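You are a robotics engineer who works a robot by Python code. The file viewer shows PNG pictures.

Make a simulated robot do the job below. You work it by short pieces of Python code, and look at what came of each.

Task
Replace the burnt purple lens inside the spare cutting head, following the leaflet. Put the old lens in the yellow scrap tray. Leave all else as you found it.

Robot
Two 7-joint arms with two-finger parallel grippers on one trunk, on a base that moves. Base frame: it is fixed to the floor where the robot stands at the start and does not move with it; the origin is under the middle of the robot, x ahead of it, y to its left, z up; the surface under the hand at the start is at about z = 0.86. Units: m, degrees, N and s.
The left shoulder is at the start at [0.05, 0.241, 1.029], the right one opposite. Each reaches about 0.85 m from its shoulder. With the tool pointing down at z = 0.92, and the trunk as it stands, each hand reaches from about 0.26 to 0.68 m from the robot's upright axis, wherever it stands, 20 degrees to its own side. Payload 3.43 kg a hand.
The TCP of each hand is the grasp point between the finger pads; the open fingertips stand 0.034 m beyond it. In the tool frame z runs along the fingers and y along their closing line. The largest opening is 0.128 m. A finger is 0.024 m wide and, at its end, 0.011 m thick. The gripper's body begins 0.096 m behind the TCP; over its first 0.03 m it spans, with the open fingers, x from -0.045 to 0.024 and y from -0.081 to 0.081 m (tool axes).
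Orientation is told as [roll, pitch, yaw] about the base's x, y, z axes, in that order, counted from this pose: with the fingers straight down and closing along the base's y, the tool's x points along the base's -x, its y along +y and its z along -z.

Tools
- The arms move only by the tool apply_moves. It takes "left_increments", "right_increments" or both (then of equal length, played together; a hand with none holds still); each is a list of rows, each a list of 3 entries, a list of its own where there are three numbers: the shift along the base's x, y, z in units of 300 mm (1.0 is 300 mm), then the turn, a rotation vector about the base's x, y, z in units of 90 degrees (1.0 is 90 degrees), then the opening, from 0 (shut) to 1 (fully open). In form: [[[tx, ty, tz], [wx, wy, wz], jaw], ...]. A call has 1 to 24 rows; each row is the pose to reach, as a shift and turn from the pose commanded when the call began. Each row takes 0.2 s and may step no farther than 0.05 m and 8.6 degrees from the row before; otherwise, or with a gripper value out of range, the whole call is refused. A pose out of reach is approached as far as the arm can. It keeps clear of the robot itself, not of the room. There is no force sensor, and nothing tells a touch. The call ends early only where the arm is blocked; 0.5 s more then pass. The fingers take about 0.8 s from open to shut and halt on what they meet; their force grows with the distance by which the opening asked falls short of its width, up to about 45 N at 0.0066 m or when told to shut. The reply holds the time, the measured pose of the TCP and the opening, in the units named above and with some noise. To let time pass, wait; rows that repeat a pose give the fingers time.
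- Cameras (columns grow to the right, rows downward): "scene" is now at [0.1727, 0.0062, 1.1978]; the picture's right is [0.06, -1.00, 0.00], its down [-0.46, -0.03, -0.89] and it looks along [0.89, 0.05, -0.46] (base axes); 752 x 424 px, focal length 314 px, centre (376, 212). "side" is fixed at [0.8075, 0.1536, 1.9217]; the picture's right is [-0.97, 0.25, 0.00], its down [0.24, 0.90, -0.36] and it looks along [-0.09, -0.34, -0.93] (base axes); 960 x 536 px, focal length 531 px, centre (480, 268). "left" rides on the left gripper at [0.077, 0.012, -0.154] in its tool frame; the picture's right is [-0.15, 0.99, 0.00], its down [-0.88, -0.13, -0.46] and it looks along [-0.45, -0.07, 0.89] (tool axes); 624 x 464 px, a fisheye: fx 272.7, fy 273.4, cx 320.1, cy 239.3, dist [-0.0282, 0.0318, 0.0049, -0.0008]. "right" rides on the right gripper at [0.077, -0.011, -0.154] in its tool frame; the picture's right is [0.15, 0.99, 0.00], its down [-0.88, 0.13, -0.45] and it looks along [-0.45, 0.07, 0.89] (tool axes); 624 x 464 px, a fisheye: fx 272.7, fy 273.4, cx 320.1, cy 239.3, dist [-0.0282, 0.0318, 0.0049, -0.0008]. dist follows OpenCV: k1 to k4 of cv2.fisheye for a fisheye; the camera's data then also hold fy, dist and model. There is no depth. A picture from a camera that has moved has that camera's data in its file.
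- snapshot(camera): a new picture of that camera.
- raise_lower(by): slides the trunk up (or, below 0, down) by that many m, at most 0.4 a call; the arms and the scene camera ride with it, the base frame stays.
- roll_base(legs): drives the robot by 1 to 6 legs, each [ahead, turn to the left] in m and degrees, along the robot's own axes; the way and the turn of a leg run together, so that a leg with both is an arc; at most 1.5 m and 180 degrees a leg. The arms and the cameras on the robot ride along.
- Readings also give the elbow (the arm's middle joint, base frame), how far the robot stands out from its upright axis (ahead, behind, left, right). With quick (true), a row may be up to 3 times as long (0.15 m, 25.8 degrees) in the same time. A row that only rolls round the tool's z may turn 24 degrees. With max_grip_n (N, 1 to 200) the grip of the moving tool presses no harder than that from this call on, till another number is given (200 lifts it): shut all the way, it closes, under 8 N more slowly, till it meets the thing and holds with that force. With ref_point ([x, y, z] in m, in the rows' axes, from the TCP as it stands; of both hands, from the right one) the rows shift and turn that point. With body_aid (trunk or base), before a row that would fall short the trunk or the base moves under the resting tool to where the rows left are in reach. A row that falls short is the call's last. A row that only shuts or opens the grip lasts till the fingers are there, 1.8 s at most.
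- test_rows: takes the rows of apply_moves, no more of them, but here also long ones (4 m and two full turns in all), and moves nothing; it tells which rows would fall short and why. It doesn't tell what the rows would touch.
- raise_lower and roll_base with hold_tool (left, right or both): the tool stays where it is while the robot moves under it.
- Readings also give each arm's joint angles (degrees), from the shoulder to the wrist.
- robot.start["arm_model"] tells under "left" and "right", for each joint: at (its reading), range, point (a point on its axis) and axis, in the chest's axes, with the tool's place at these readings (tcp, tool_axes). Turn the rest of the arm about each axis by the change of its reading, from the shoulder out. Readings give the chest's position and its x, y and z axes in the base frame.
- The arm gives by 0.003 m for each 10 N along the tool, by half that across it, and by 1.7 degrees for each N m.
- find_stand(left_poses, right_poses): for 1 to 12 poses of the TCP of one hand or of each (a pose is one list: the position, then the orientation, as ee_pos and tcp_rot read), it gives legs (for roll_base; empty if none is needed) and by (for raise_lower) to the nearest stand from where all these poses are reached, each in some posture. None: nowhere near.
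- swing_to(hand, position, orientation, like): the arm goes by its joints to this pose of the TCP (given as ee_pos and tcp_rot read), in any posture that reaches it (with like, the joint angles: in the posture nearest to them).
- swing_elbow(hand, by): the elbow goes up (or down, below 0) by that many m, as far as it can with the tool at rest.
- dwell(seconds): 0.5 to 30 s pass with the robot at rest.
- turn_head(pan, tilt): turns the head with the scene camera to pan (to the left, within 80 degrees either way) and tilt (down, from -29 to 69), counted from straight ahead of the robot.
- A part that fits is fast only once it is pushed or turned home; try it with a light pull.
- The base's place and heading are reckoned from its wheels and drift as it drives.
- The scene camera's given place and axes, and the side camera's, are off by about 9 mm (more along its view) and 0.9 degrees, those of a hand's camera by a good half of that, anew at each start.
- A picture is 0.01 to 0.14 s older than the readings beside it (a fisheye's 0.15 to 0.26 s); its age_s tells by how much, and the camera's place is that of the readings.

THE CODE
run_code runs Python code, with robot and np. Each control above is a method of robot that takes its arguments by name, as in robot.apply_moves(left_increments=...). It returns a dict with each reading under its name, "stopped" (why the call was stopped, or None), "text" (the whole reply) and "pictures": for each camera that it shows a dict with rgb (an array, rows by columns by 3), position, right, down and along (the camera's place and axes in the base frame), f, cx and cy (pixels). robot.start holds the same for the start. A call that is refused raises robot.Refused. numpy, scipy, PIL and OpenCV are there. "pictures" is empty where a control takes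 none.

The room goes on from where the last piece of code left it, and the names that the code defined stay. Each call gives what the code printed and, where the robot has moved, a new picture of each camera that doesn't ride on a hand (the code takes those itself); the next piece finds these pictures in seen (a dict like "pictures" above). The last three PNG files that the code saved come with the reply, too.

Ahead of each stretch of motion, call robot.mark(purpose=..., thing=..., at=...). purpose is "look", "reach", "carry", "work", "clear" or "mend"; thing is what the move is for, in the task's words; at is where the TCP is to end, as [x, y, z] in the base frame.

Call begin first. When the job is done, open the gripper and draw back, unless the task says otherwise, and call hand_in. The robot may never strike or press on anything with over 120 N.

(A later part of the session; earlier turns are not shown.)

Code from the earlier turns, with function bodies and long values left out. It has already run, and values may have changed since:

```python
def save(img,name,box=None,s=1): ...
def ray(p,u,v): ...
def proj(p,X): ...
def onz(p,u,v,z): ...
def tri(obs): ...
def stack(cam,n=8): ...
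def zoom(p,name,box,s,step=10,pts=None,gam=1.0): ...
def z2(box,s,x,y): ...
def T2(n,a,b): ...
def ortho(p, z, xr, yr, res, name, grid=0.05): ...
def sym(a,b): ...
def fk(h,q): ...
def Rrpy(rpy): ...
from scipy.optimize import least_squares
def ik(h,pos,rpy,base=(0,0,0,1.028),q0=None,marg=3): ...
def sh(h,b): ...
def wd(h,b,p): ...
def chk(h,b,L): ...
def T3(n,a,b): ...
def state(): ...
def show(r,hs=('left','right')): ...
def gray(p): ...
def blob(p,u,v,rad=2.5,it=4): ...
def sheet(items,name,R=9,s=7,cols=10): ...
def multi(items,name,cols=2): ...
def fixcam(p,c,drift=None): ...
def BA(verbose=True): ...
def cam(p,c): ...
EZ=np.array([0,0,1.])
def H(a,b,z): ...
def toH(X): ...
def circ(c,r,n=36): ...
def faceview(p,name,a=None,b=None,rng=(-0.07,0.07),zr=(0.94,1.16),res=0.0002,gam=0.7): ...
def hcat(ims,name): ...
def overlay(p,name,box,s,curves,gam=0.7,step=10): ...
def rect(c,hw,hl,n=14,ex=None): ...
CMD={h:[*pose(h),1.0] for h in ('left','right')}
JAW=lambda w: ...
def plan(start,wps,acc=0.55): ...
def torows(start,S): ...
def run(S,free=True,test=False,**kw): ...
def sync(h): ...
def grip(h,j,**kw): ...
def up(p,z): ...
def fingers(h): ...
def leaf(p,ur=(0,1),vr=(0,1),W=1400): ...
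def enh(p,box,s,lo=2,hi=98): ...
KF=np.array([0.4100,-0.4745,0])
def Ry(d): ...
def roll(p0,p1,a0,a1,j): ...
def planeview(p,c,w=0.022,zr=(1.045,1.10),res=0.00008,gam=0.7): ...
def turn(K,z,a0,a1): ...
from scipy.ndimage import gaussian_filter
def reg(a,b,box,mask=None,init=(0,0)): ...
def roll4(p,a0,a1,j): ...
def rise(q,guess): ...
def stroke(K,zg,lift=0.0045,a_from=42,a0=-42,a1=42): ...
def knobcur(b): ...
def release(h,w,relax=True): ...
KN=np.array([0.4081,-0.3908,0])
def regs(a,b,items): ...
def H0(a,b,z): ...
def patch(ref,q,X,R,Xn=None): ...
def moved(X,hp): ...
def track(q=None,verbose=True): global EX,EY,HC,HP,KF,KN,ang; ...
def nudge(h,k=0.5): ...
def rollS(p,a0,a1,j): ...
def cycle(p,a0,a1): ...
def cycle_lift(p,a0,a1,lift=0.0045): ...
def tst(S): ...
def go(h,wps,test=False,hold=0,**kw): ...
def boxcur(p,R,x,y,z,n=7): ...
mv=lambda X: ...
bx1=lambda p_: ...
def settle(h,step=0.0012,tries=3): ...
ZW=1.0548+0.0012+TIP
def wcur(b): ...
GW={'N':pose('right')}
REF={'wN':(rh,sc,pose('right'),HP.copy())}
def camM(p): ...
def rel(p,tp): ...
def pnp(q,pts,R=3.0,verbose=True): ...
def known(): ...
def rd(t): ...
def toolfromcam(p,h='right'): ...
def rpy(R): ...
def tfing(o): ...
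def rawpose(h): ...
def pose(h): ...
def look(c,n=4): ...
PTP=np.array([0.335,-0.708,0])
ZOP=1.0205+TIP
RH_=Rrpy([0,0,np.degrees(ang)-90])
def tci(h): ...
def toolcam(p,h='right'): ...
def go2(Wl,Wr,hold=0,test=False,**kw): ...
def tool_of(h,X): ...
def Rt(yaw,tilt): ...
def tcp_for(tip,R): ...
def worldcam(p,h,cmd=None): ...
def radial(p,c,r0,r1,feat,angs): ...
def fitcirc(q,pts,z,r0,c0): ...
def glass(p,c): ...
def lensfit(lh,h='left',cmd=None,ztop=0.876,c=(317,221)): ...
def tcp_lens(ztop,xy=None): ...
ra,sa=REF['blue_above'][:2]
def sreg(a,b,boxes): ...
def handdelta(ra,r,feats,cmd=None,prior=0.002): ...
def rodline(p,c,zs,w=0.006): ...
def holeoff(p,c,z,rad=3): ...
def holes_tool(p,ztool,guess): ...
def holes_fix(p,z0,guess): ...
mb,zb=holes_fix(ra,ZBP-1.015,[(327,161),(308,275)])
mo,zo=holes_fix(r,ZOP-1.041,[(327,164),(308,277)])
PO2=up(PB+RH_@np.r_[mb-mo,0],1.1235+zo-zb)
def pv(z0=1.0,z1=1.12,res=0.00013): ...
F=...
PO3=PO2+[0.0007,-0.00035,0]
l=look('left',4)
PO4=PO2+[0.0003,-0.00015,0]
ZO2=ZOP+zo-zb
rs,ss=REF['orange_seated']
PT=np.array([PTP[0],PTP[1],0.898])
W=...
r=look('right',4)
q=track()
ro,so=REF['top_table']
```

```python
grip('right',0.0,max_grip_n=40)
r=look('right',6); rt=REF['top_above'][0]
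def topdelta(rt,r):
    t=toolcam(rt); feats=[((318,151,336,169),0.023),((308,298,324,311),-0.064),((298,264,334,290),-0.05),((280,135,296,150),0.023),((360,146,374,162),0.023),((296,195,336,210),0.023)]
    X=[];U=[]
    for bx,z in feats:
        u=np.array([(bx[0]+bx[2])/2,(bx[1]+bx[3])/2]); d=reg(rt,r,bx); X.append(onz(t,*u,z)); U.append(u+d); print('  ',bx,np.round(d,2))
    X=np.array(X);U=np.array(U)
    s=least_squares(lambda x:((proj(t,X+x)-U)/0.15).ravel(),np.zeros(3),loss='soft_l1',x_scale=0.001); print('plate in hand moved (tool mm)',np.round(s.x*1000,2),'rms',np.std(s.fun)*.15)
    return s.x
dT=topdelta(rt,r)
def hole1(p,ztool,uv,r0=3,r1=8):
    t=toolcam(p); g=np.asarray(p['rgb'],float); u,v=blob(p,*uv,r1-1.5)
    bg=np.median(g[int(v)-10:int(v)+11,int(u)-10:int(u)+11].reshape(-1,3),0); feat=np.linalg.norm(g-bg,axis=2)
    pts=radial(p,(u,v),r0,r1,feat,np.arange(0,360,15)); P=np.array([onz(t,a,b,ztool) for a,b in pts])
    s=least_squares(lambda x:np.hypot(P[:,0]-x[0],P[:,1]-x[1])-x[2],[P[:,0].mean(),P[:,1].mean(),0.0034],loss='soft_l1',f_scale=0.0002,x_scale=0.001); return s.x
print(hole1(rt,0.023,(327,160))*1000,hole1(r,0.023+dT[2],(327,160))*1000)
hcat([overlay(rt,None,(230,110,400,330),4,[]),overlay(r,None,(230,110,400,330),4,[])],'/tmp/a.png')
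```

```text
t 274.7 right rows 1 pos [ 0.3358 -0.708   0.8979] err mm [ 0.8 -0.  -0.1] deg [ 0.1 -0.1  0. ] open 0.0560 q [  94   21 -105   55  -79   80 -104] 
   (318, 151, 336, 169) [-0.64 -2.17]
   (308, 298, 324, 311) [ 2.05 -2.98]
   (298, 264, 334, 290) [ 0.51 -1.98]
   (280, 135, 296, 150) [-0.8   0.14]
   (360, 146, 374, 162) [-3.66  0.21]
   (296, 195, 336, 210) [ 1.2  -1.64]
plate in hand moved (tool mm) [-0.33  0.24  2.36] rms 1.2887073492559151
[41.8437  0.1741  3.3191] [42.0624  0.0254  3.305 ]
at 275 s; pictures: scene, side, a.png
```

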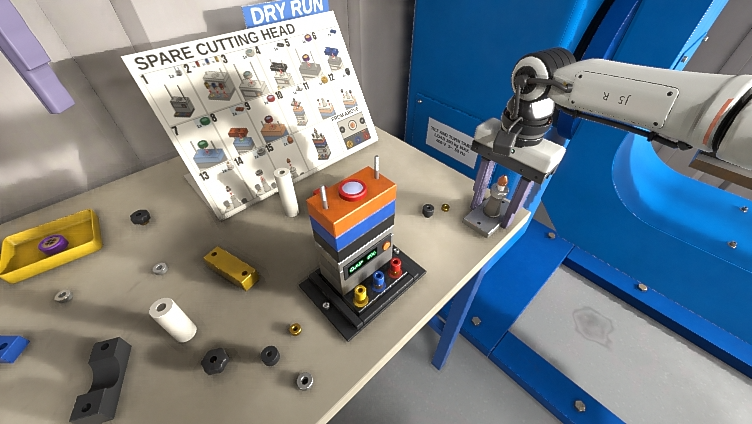

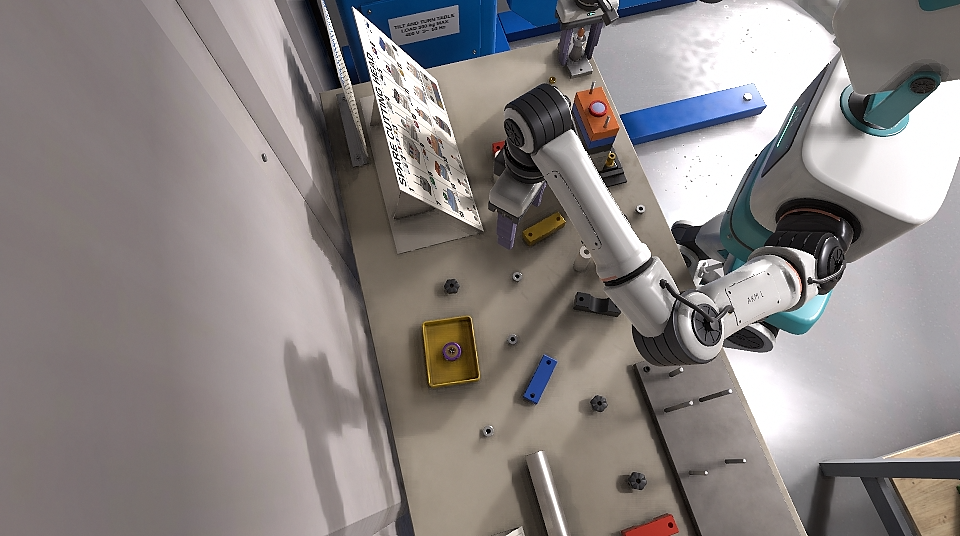

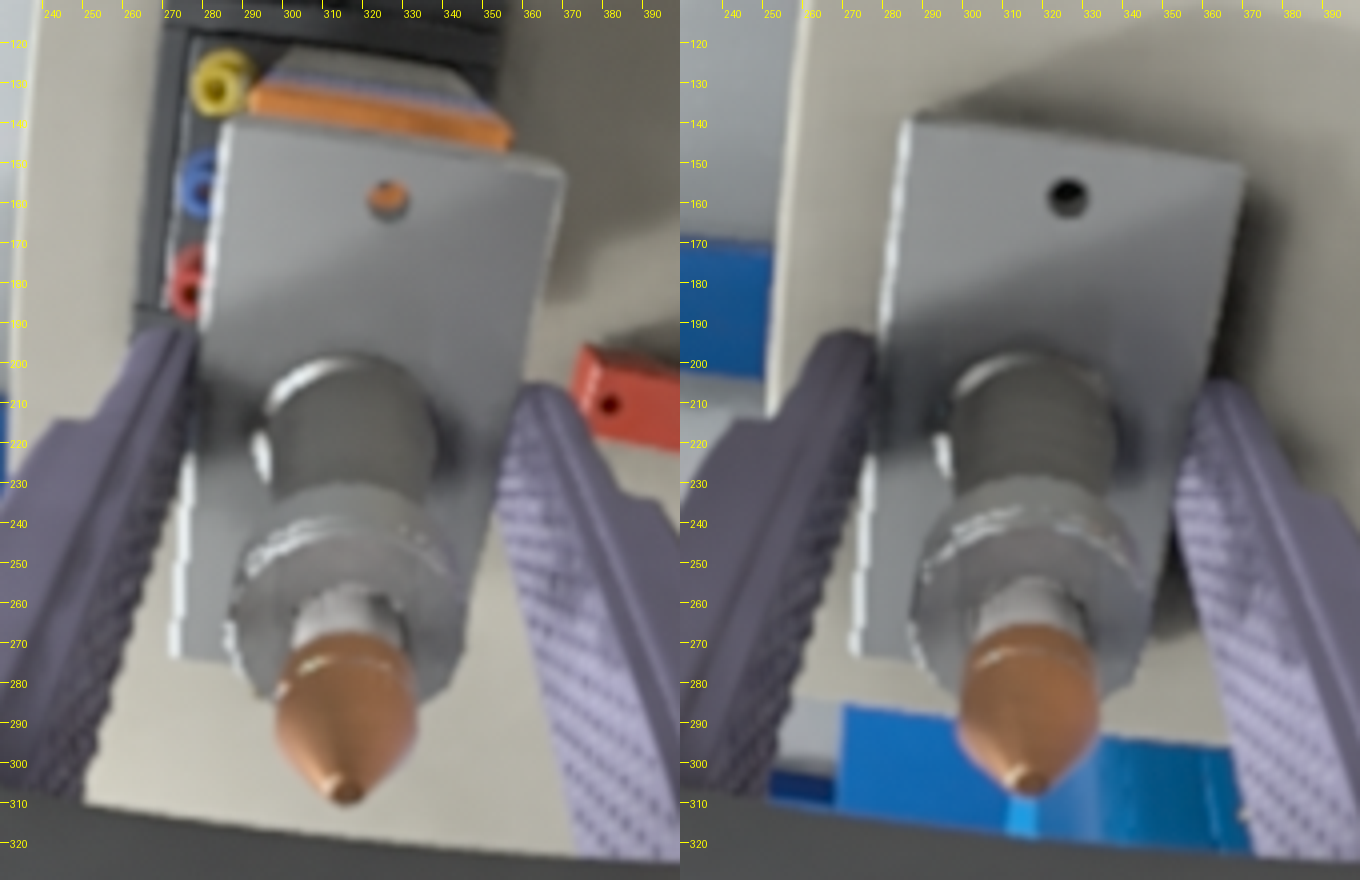

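```python
dT=topdelta(REF['top_table'][0],r); h1=hole1(r,0.023+dT[2],(327,160)); print(h1*1000)
HM=np.array([0.4083,-0.4327,0])
PT2=up(HM-RH_@np.array([h1[0]-0.04206,0.00005,0]),1.1205+np.clip(dT[2],0,0.0015)); print(PT2)
robot.mark(purpose='carry',thing='top plate',at=up(PT2,1.079).tolist())
W=[dict(p=up(PT,0.93),v=0.1,r=0.0),dict(p=up(PT,1.04),r=0.05),dict(p=[0.375,-0.58,1.13],r=0.05),dict(p=up(PT2,1.135),r=0.012),dict(p=PT2,v=0.06)]
go('right',W,hold=2)
r=look('right',6); q=track(); l=look('left',6); lw=worldcam(l,'left')
pv(1.02,1.12,0.00011)
x=handdelta(rt,r,F); x=handdelta(ra,r,F); print(hole1(r,0.023+dT[2],(327,160))*1000)
hcat([overlay(rt,None,(280,110,380,200),6,[]),overlay(r,None,(280,110,380,200),6,[])],'/tmp/b.png')
```

```text
(318, 151, 336, 169) [-0.13 -1.01]
   (308, 298, 324, 311) [ 0.89 -2.15]
   (298, 264, 334, 290) [ 0.73 -2.04]
   (280, 135, 296, 150) [-0.09 -0.84]
   (360, 146, 374, 162) [-0.18 -1.27]
   (296, 195, 336, 210) [ 0.12 -1.05]
plate in hand moved (tool mm) [0.52 0.03 0.85] rms 0.2863572396508743
[42.3346 -0.0582  3.2769]
[ 0.4083 -0.433   1.1213]
t 278.0 right rows 16 pos [ 0.4088 -0.4339  1.1217] err mm [ 0.6 -0.9  0.4] deg [ 0.1 -0.1 -0. ] open 0.0560 q [116  -2 -92  64 -65  98 -70] 
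track: static 12 head 7 shift mm [-0.8233 -1.3728] yaw -0.31 rms px 0.06 KN [ 0.407  -0.3917] KF [ 0.4086 -0.4756]
hand moved mm [-0.83 -0.52 -0.49] deg [ 0.22 -0.15 -0.17] sd [0.17 0.24 0.2 ] rms 0.05
hand moved mm [ 0.37  0.14 -2.32] deg [-0.01  0.1   0.01] sd [0.18 0.22 0.21] rms 0.05
[42.2692  0.1317  3.3373]
at 278 s; pictures: scene, side, a.png, b.png
```

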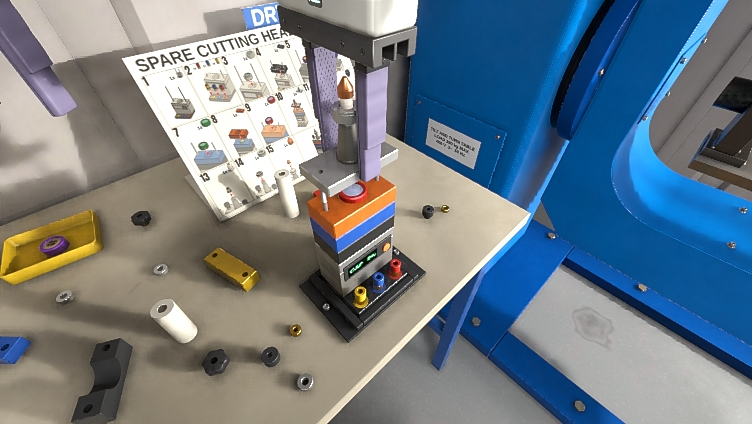

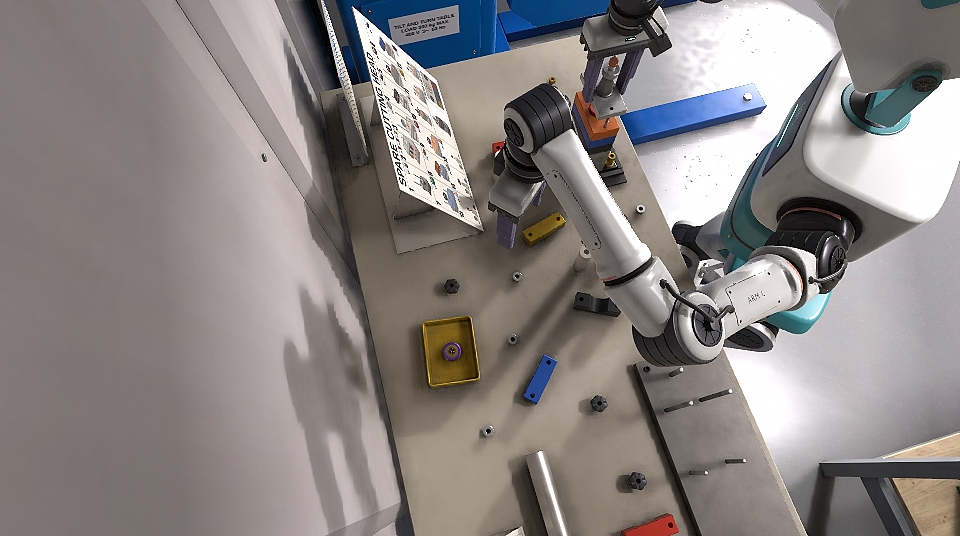

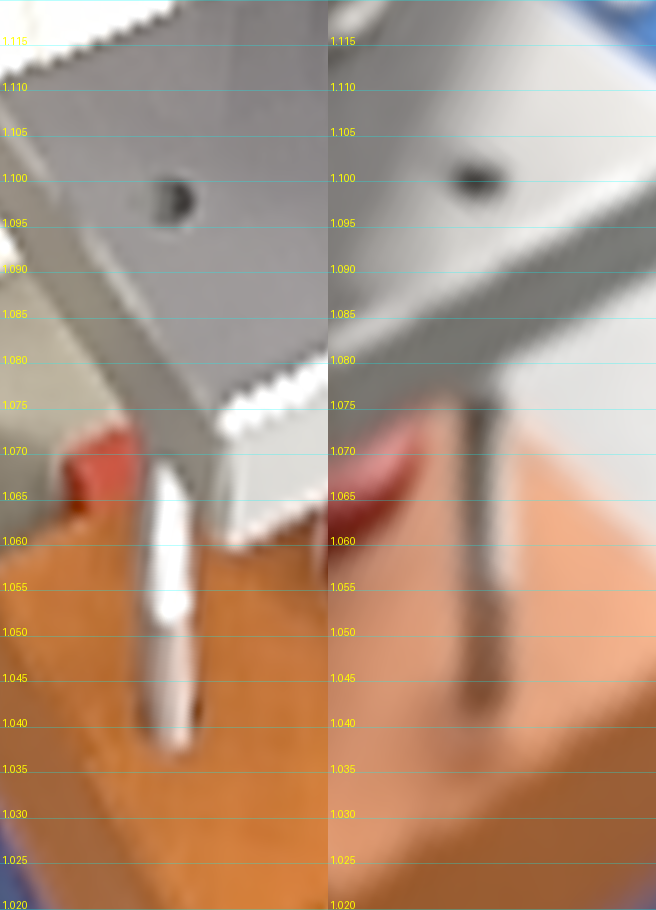

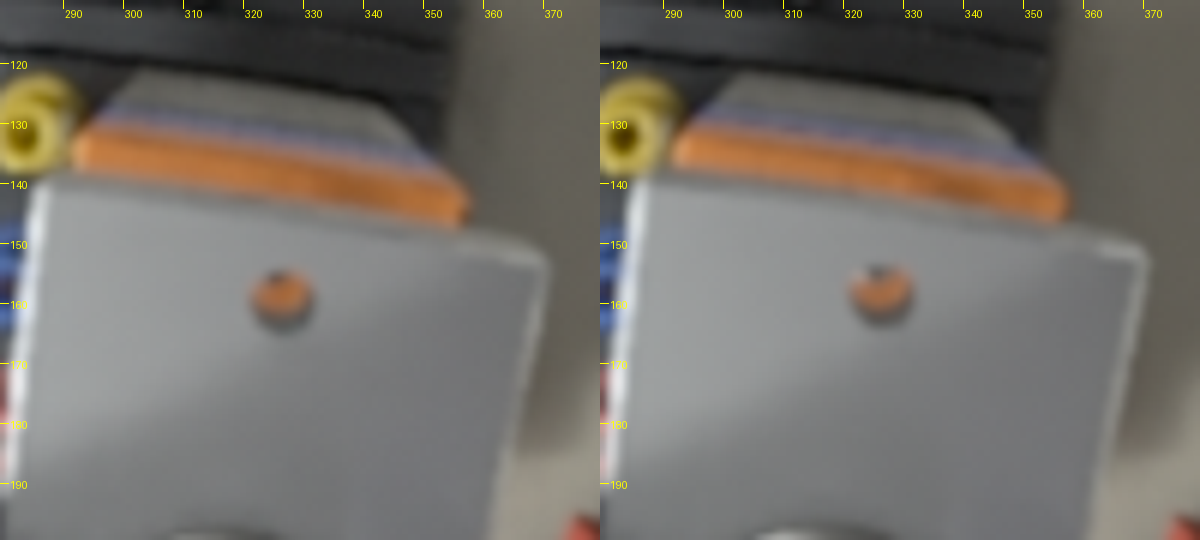

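```python
PT3=PT2+[-0.0004,0.0002,0]
go('right',[dict(p=up(PT3,1.1155),v=0.03,r=0.0),dict(p=up(PT3,1.1085),v=0.012)],hold=1)
q=track(); r=look('right',4); l=look('left',4); lw=worldcam(l,'left'); pv(1.02,1.12,0.00011)
print(hole1(r,0.023+dT[2],(327,160))*1000)
```

```text
t 279.5 right rows 6 pos [ 0.4077 -0.4331  1.1083] err mm [-0.1 -0.4 -0.2] deg [ 0. -0. -0.] open 0.0560 q [116  -1 -94  66 -65  96 -69] 
track: static 12 head 7 shift mm [-0.7849 -1.3408] yaw -0.21 rms px 0.04 KN [ 0.407  -0.3916] KF [ 0.4088 -0.4756]
[42.3437 -0.0384  3.3097]
at 280 s; pictures: scene, side, a.png
```

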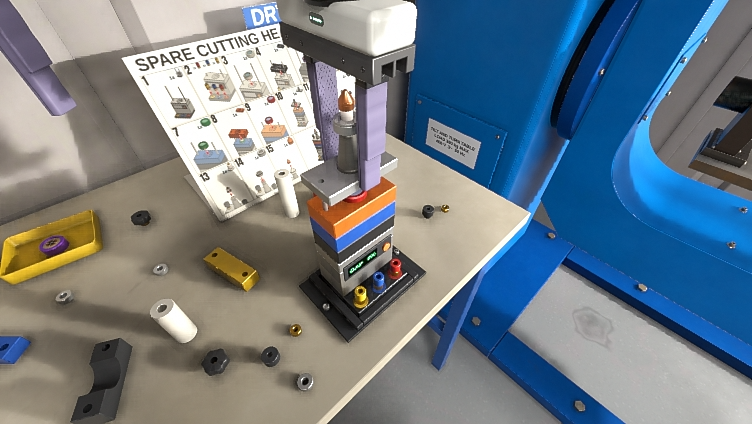

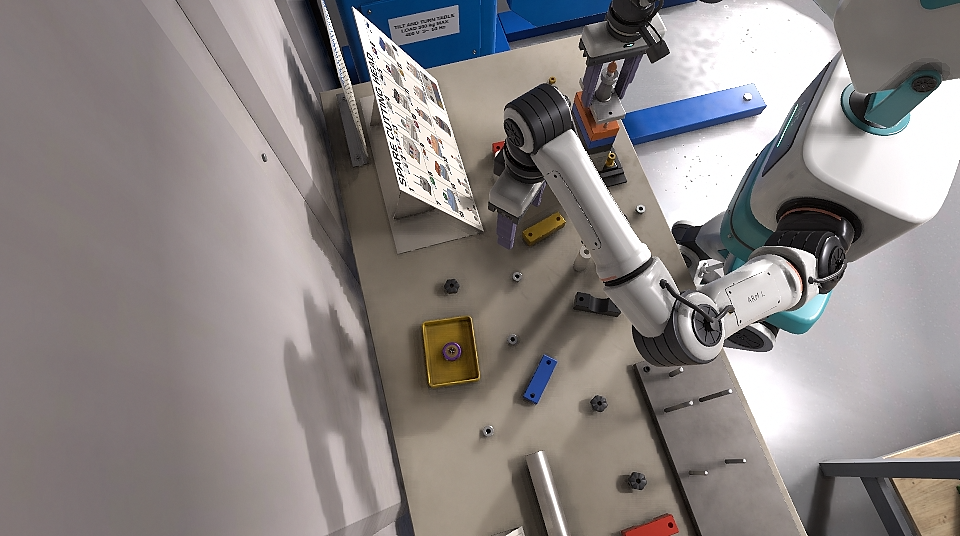

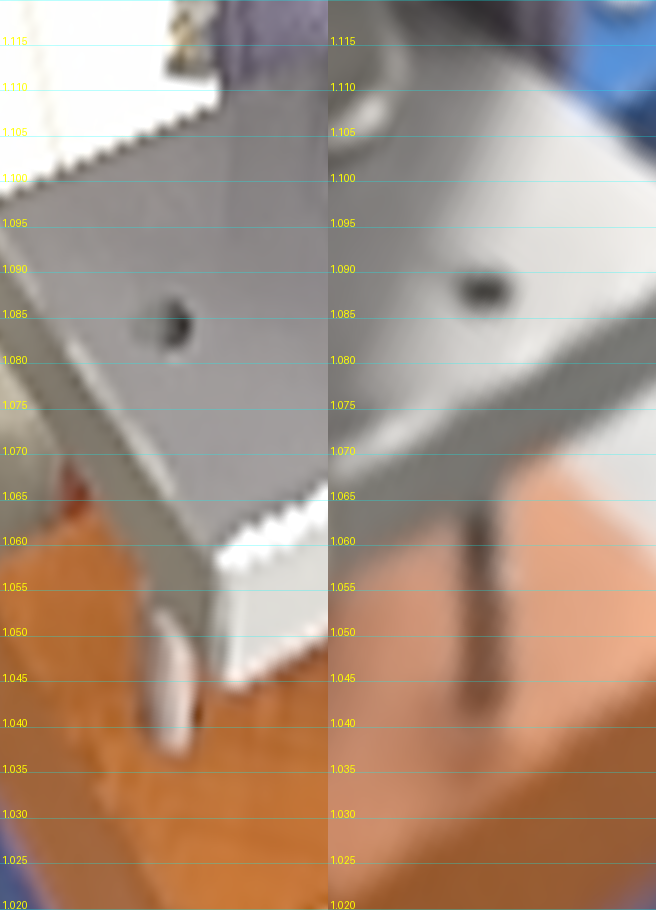

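```python
ZT2=1.0789
go('right',[dict(p=up(PT3,ZT2+0.012),v=0.05,r=0.0),dict(p=up(PT3,ZT2-0.004),v=0.018)],hold=1)
q=track(); r=look('right',6); l=look('left',6); lw=worldcam(l,'left')
rs,ss=REF['top_seated']
hcat([overlay(ss,None,(295,110,410,270),6,[]),overlay(q,None,(295,110,410,270),6,[])],'/tmp/a.png')
sreg(ss,q,{'corner':(322,205,345,226),'disp':(345,250,392,282),'cornerF':(385,170,400,190),'nozzle':(340,105,356,135),'bluecorner':(325,238,345,262)})
hcat([overlay(rs,None,(260,90,390,300),4,[]),overlay(r,None,(260,90,390,300),4,[])],'/tmp/b.png')
```

```text
t 281.2 right rows 8 pos [ 0.4081 -0.4338  1.0792] err mm [ 0.3 -1.   4.3] deg [ 0.1 -0.1 -0.1] open 0.0560 q [113   0 -95  69 -67  93 -68] 
track: static 12 head 7 shift mm [-0.8558 -1.2835] yaw -0.13 rms px 0.04 KN [ 0.4069 -0.3916] KF [ 0.4087 -0.4756]
   corner [-0.07  0.8 ]
   disp [0.04 0.23]
   cornerF [-0.1   0.74]
   nozzle [-0.03  0.42]
   bluecorner [0.12 0.48]
at 281 s; pictures: scene, side, a.png, b.png
```

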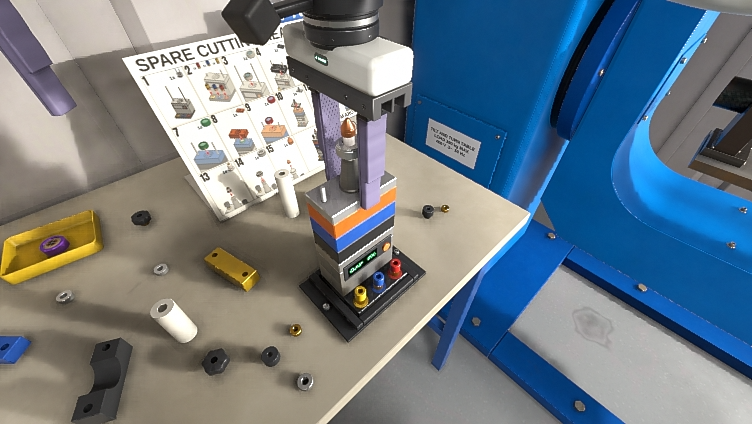

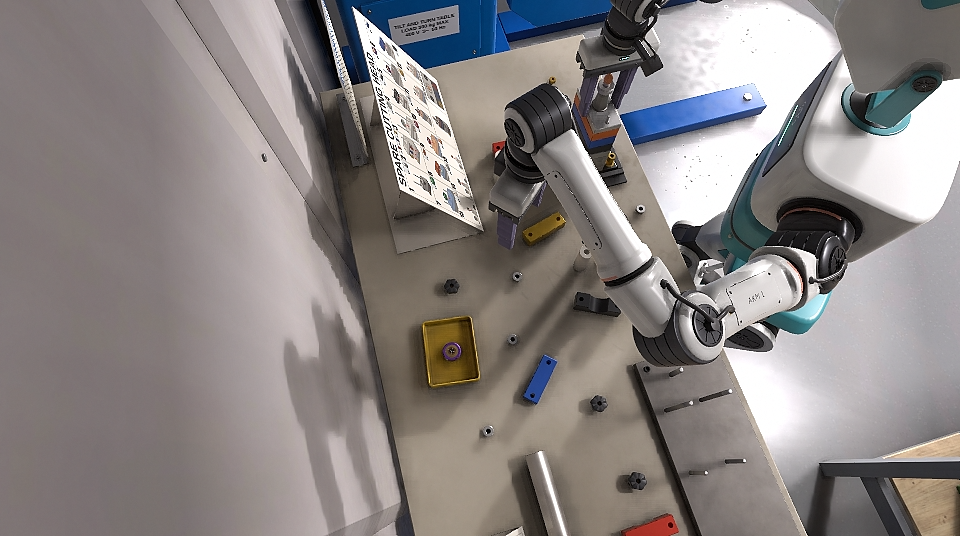

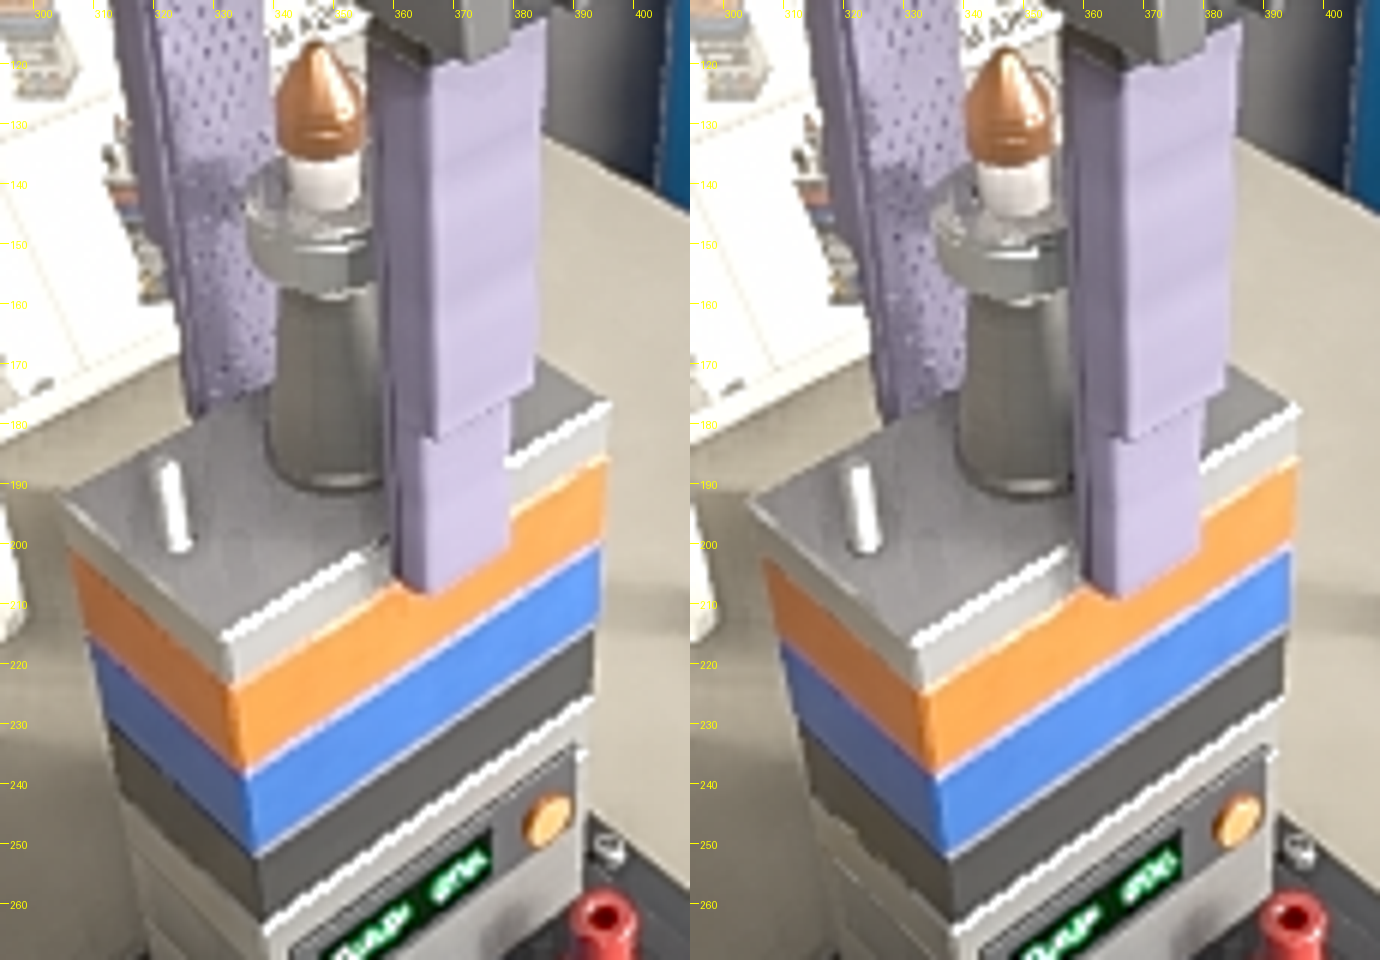

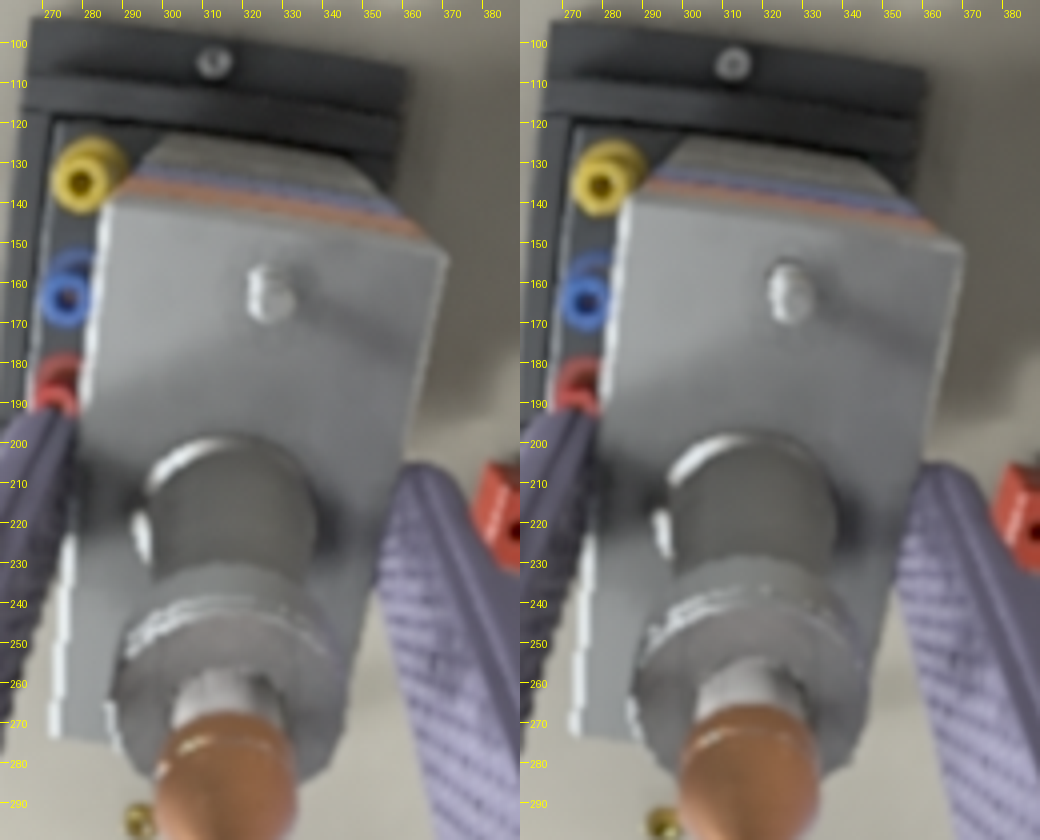

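```python
REF['top_reseated']=(r,q,list(CMD['right']))
robot.mark(purpose='clear',thing='top plate',at=[0.408,-0.54,1.11])
run({'right':[(up(PT3,ZT2-0.0005),RH_,0.0),(up(PT3,ZT2-0.0005),RH_,JAW(0.074))]})
print(GW)
WF=np.array([0.4075,-0.661,0.8955])
robot.mark(purpose='reach',thing='brass washer',at=WF.tolist())
W=[dict(p=up(PT3,1.112),v=0.14,r=0.015),dict(p=[0.4095,-0.52,1.115],r=0.02),dict(p=[0.41,-0.575,1.10],r=0.04,j=JAW(0.055),R=Ry(0)),dict(p=up(WF,1.0),r=0.04,j=JAW(0.03)),dict(p=up(WF,0.91),v=0.15)]
go('right',W,hold=2)
r=look('right',6); q=track()
rw=worldcam(r,'right')
a=overlay(rw,None,(270,170,370,270),7,wcur(up(WF,0.861)))
b=overlay(toolcam(REF['wF_table'][0]),None,(270,170,370,270),7,[])
hcat([a,b],'/tmp/a.png')
```

```text
t 282.1 right rows 2 pos [ 0.4081 -0.4339  1.0792] err mm [ 0.3 -1.1  0.8] deg [ 0.1 -0.1 -0.1] open 0.0735 q [113   0 -95  69 -67  93 -68] 
{'N': (array([ 0.4075, -0.3919,  1.0905]), array([[-0.0227,  0.9997, -0.007 ],
       [ 0.9997,  0.0227,  0.0016],
       [ 0.0017, -0.007 , -1.    ]])), 'F': (array([ 0.409 , -0.4748,  1.0908]), array([[-0.0244,  0.9997,  0.0001],
       [ 0.9997,  0.0244, -0.0052],
       [-0.0052, -0.    , -1.    ]]))}
t 285.0 right rows 14 pos [ 0.4075 -0.6611  0.9104] err mm [-0.  -0.1  0.4] deg [ 0.2  0.2 -0.1] open 0.0317 q [  92    5 -102   37  -79   84 -105] 
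track: static 11 head 7 shift mm [-0.7778 -1.3163] yaw -0.15 rms px 0.03 KN [ 0.407  -0.3916] KF [ 0.4088 -0.4756]
at 285 s; pictures: scene, side, a.png
```

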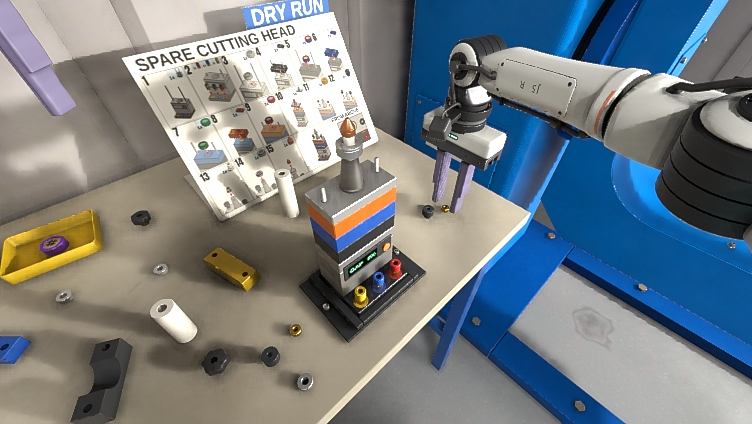

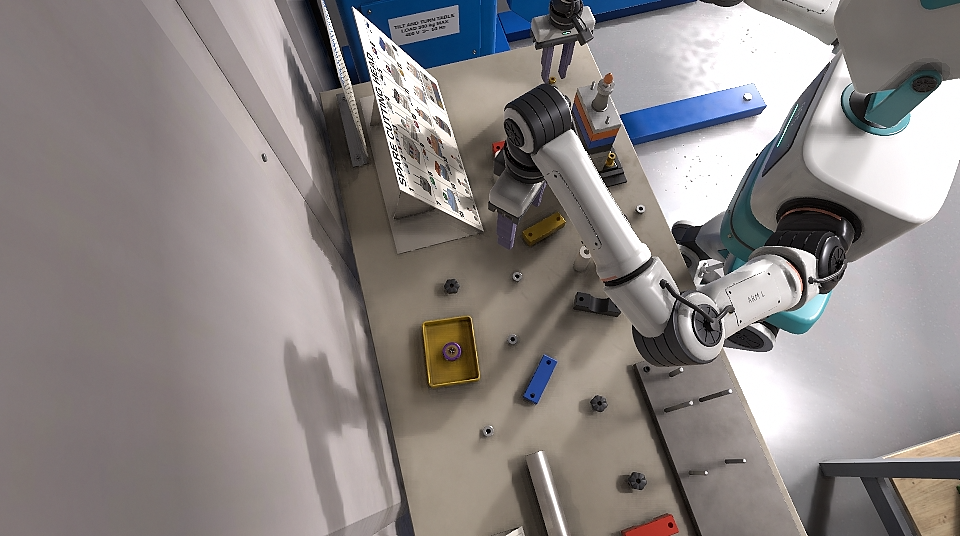

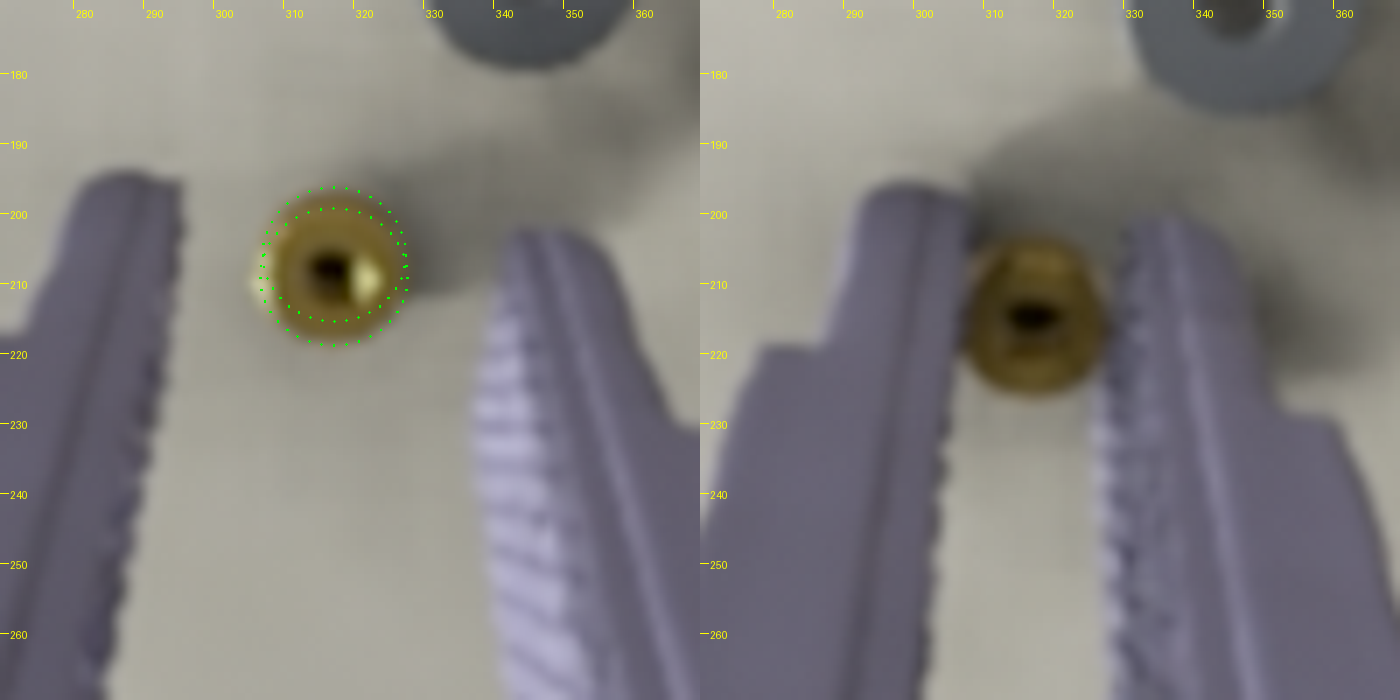

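```python
go('right',[dict(p=WF,v=0.05,j=JAW(0.026))])
grip('right',0.0,max_grip_n=20)
r=look('right',6)
def wfit(p,zt=0.0275,zb=0.0345):
    t=toolcam(p); g=np.asarray(p['rgb'],float); feat=gaussian_filter((g[...,0]-g[...,2])/(g.sum(2)+30),0.5)
    c=proj(t,np.array([0,0,(zt+zb)/2]))
    lo=radial(p,c,7,15,feat,np.arange(40,150,8)); hi=radial(p,c,7,15,feat,np.arange(225,330,8))
    Pl=np.array([onz(t,a,b,zt) for a,b in lo]); Ph=np.array([onz(t,a,b,zb) for a,b in hi]); P=np.vstack([Pl,Ph])
    s=least_squares(lambda x:np.hypot(P[:,0]-x[0],P[:,1]-x[1])-x[2],[0,0,0.008],loss='soft_l1',f_scale=0.0002,x_scale=0.001)
    print('washer in tool mm',np.round(s.x*1000,2),'sd',np.round(np.std(s.fun)*1000,2)); return s.x
w=wfit(r); wfit(REF['wF_table'][0]); wfit(REF['wN'][0])
cur=[circ(np.array([w[0],w[1],z]),w[2]) for z in (0.0275,0.0345)]+[circ(np.array([w[0],w[1],0.0275]),0.00365,20)]
hcat([overlay(toolcam(r),None,(290,185,345,245),10,cur),overlay(toolcam(REF['wN'][0]),None,(290,185,345,245),10,[])],'/tmp/a.png')
```

```text
t 285.8 right rows 2 pos [ 0.4088 -0.6608  0.8955] err mm [ 1.3  0.2 -0. ] deg [ 0.2  0.1 -0.2] open 0.0258 q [  90    4 -102   37  -80   83 -105] 
t 287.0 right rows 1 pos [ 0.4088 -0.6607  0.8953] err mm [ 1.3  0.3 -0.2] deg [ 0.2  0.1 -0.2] open 0.0151 q [  90    4 -102   37  -80   83 -105] 
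washer in tool mm [-0.16 -0.04  7.28] sd 0.36
washer in tool mm [0.04 0.04 7.19] sd 0.42
washer in tool mm [0.3  0.26 6.99] sd 0.62
at 287 s; pictures: scene, side, a.png
```

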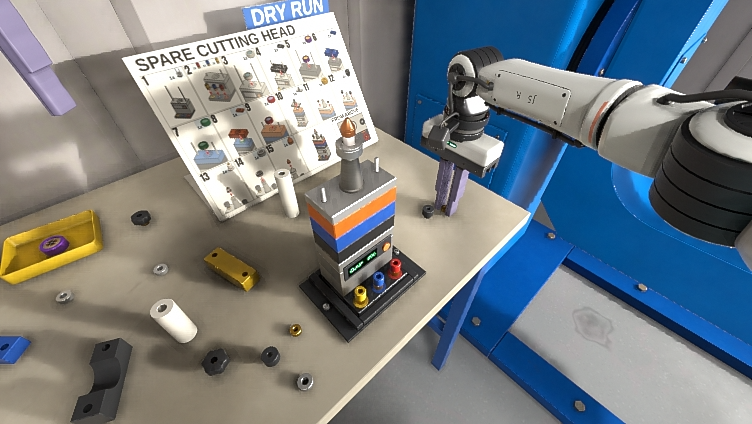

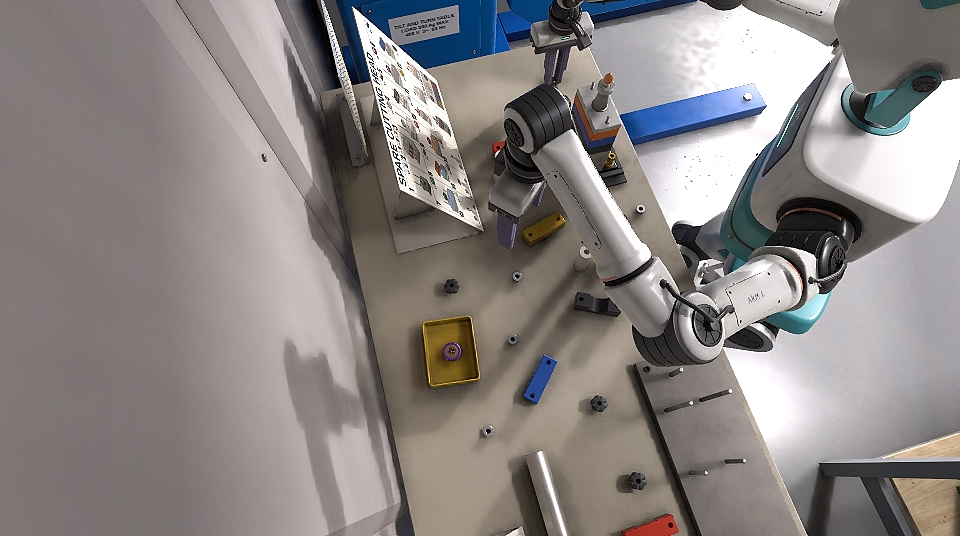

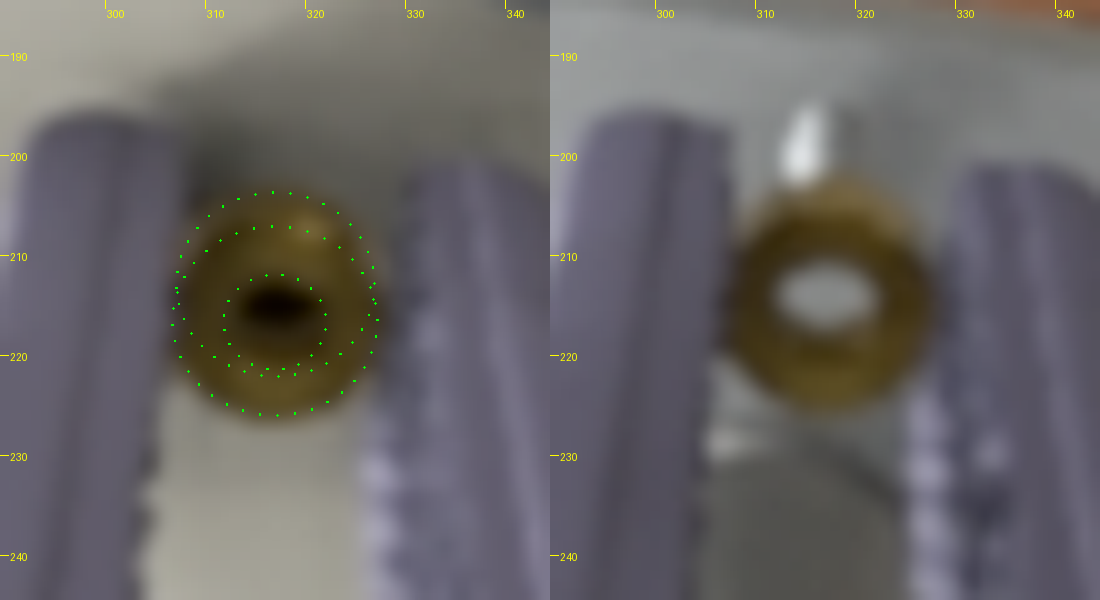

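```python
HM=np.array([0.4081,-0.4327,0]); AX=RH_[:,0]*[1,1,0]
KNc=HM+0.04206*AX; KFc=HM-0.04206*AX; print(KNc,KFc)
PW=up(KFc-Ry(0)@np.array([w[0],w[1],0]),1.1145)
robot.mark(purpose='carry',thing='brass washer',at=up(PW,ZW).tolist())
W=[dict(p=up(WF,0.92),v=0.1,r=0.0),dict(p=up(WF,1.0),r=0.04),dict(p=[0.41,-0.565,1.125],r=0.05),dict(p=up(PW,1.13),r=0.012),dict(p=PW,v=0.05)]
go('right',W,hold=2)
r=look('right',6); q=track(); l=look('left',6); lw=worldcam(l,'left'); rw=worldcam(r,'right')
def pv2(K,z0=1.05,z1=1.105,res=0.00007,w=0.016):
    hcat([planeview(q,K.copy(),w,(z0,z1),res),planeview(lw,K.copy(),w,(z0,z1),res)],'/tmp/a.png')
pv2(KF)
def rodcur(K): return [circ(up(K,1.055),0.003,16),circ(up(K,1.075),0.003,16)]
overlay(rw,'/tmp/b.png',(290,180,345,240),14,rodcur(KFc)); wfit(r)
```

```text
[ 0.4073 -0.3906  0.    ] [ 0.4089 -0.4748  0.    ]
t 289.9 right rows 14 pos [ 0.4098 -0.4735  1.1138] err mm [ 0.9  1.1 -0.7] deg [ 0.2  0.  -0.3] open 0.0151 q [114   1 -94  61 -67  99 -76] 
track: static 12 head 7 shift mm [-0.8184 -1.2888] yaw -0.19 rms px 0.05 KN [ 0.407  -0.3916] KF [ 0.4087 -0.4756]
washer in tool mm [-0.27  0.14  6.91] sd 0.71
at 290 s; pictures: scene, side, a.png, b.png
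```

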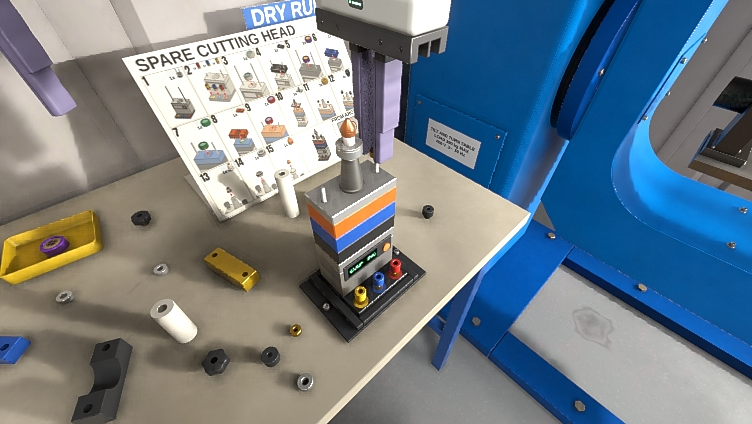

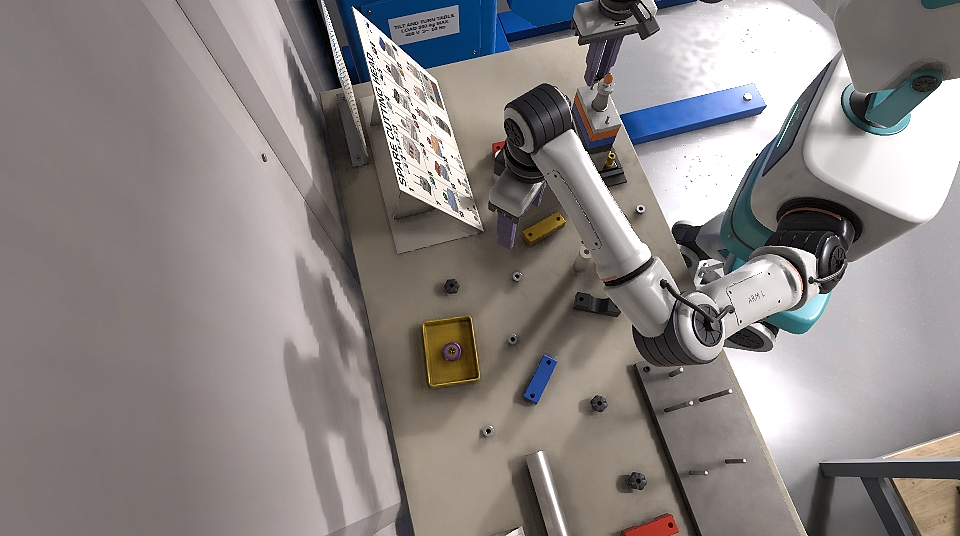

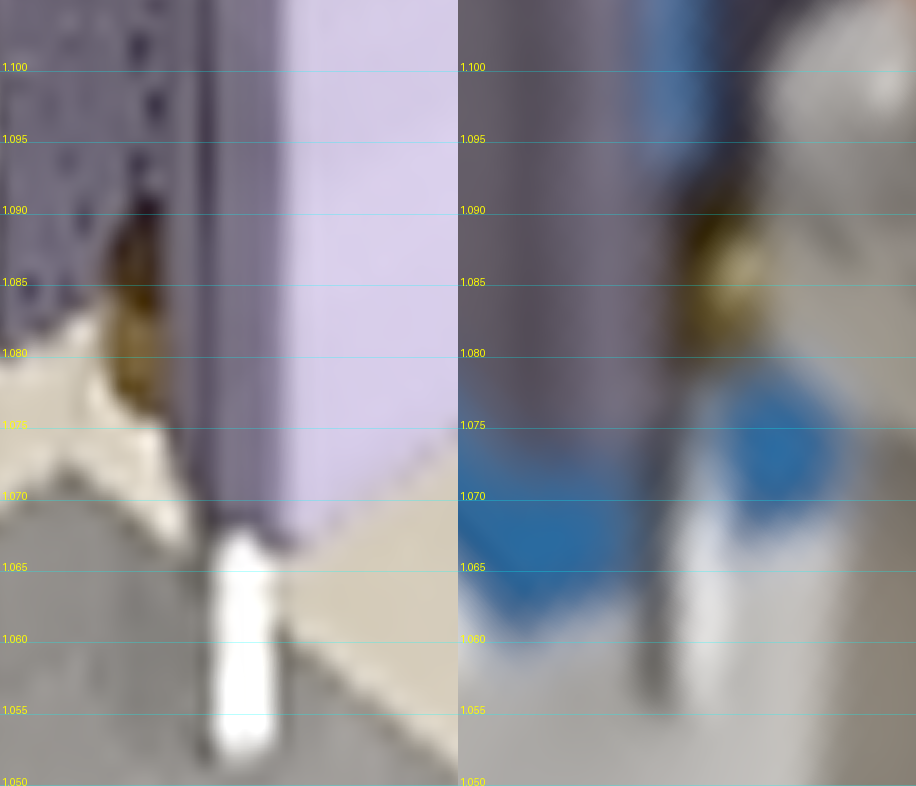

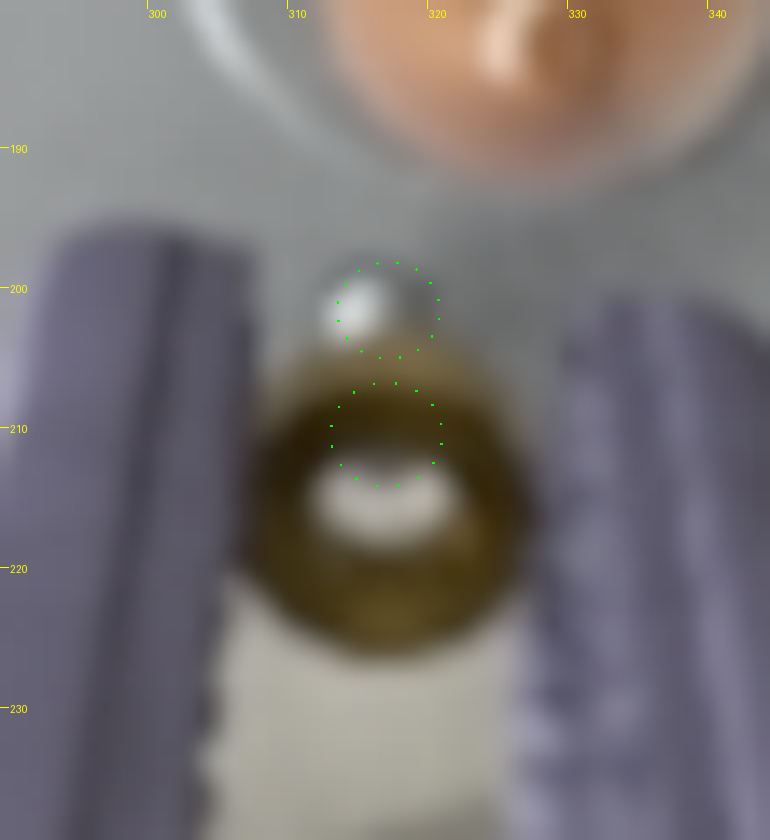

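```python
def headcur(c):
    ex=np.cross(AX,EZ)
    return [rect(up(c,1.055),0.028,0.051,20,ex)]+rodcur(c+0.04206*AX)+rodcur(c-0.04206*AX)+[circ(up(c,1.145),0.002,10),circ(up(c,1.114),0.015,30)]
r0,q0,c0=REF['top_reseated']; c0=[up(c0[0],1.0789),c0[1]]
hcat([overlay(rw,None,(265,70,385,245),5,headcur(HM)),overlay(worldcam(r0,'right',c0),None,(265,125,385,300),5,headcur(HM))],'/tmp/a.png')
overlay(q,'/tmp/b.png',(355,125,405,180),16,wcur(up(KF,1.08))+rodcur(KF))
overlay(REF['wN'][1],'/tmp/c.png',(300,150,350,205),16,wcur(up(KN,1.087))+rodcur(KN))
```

```text
at 290 s; pictures: a.png, b.png, c.png
```

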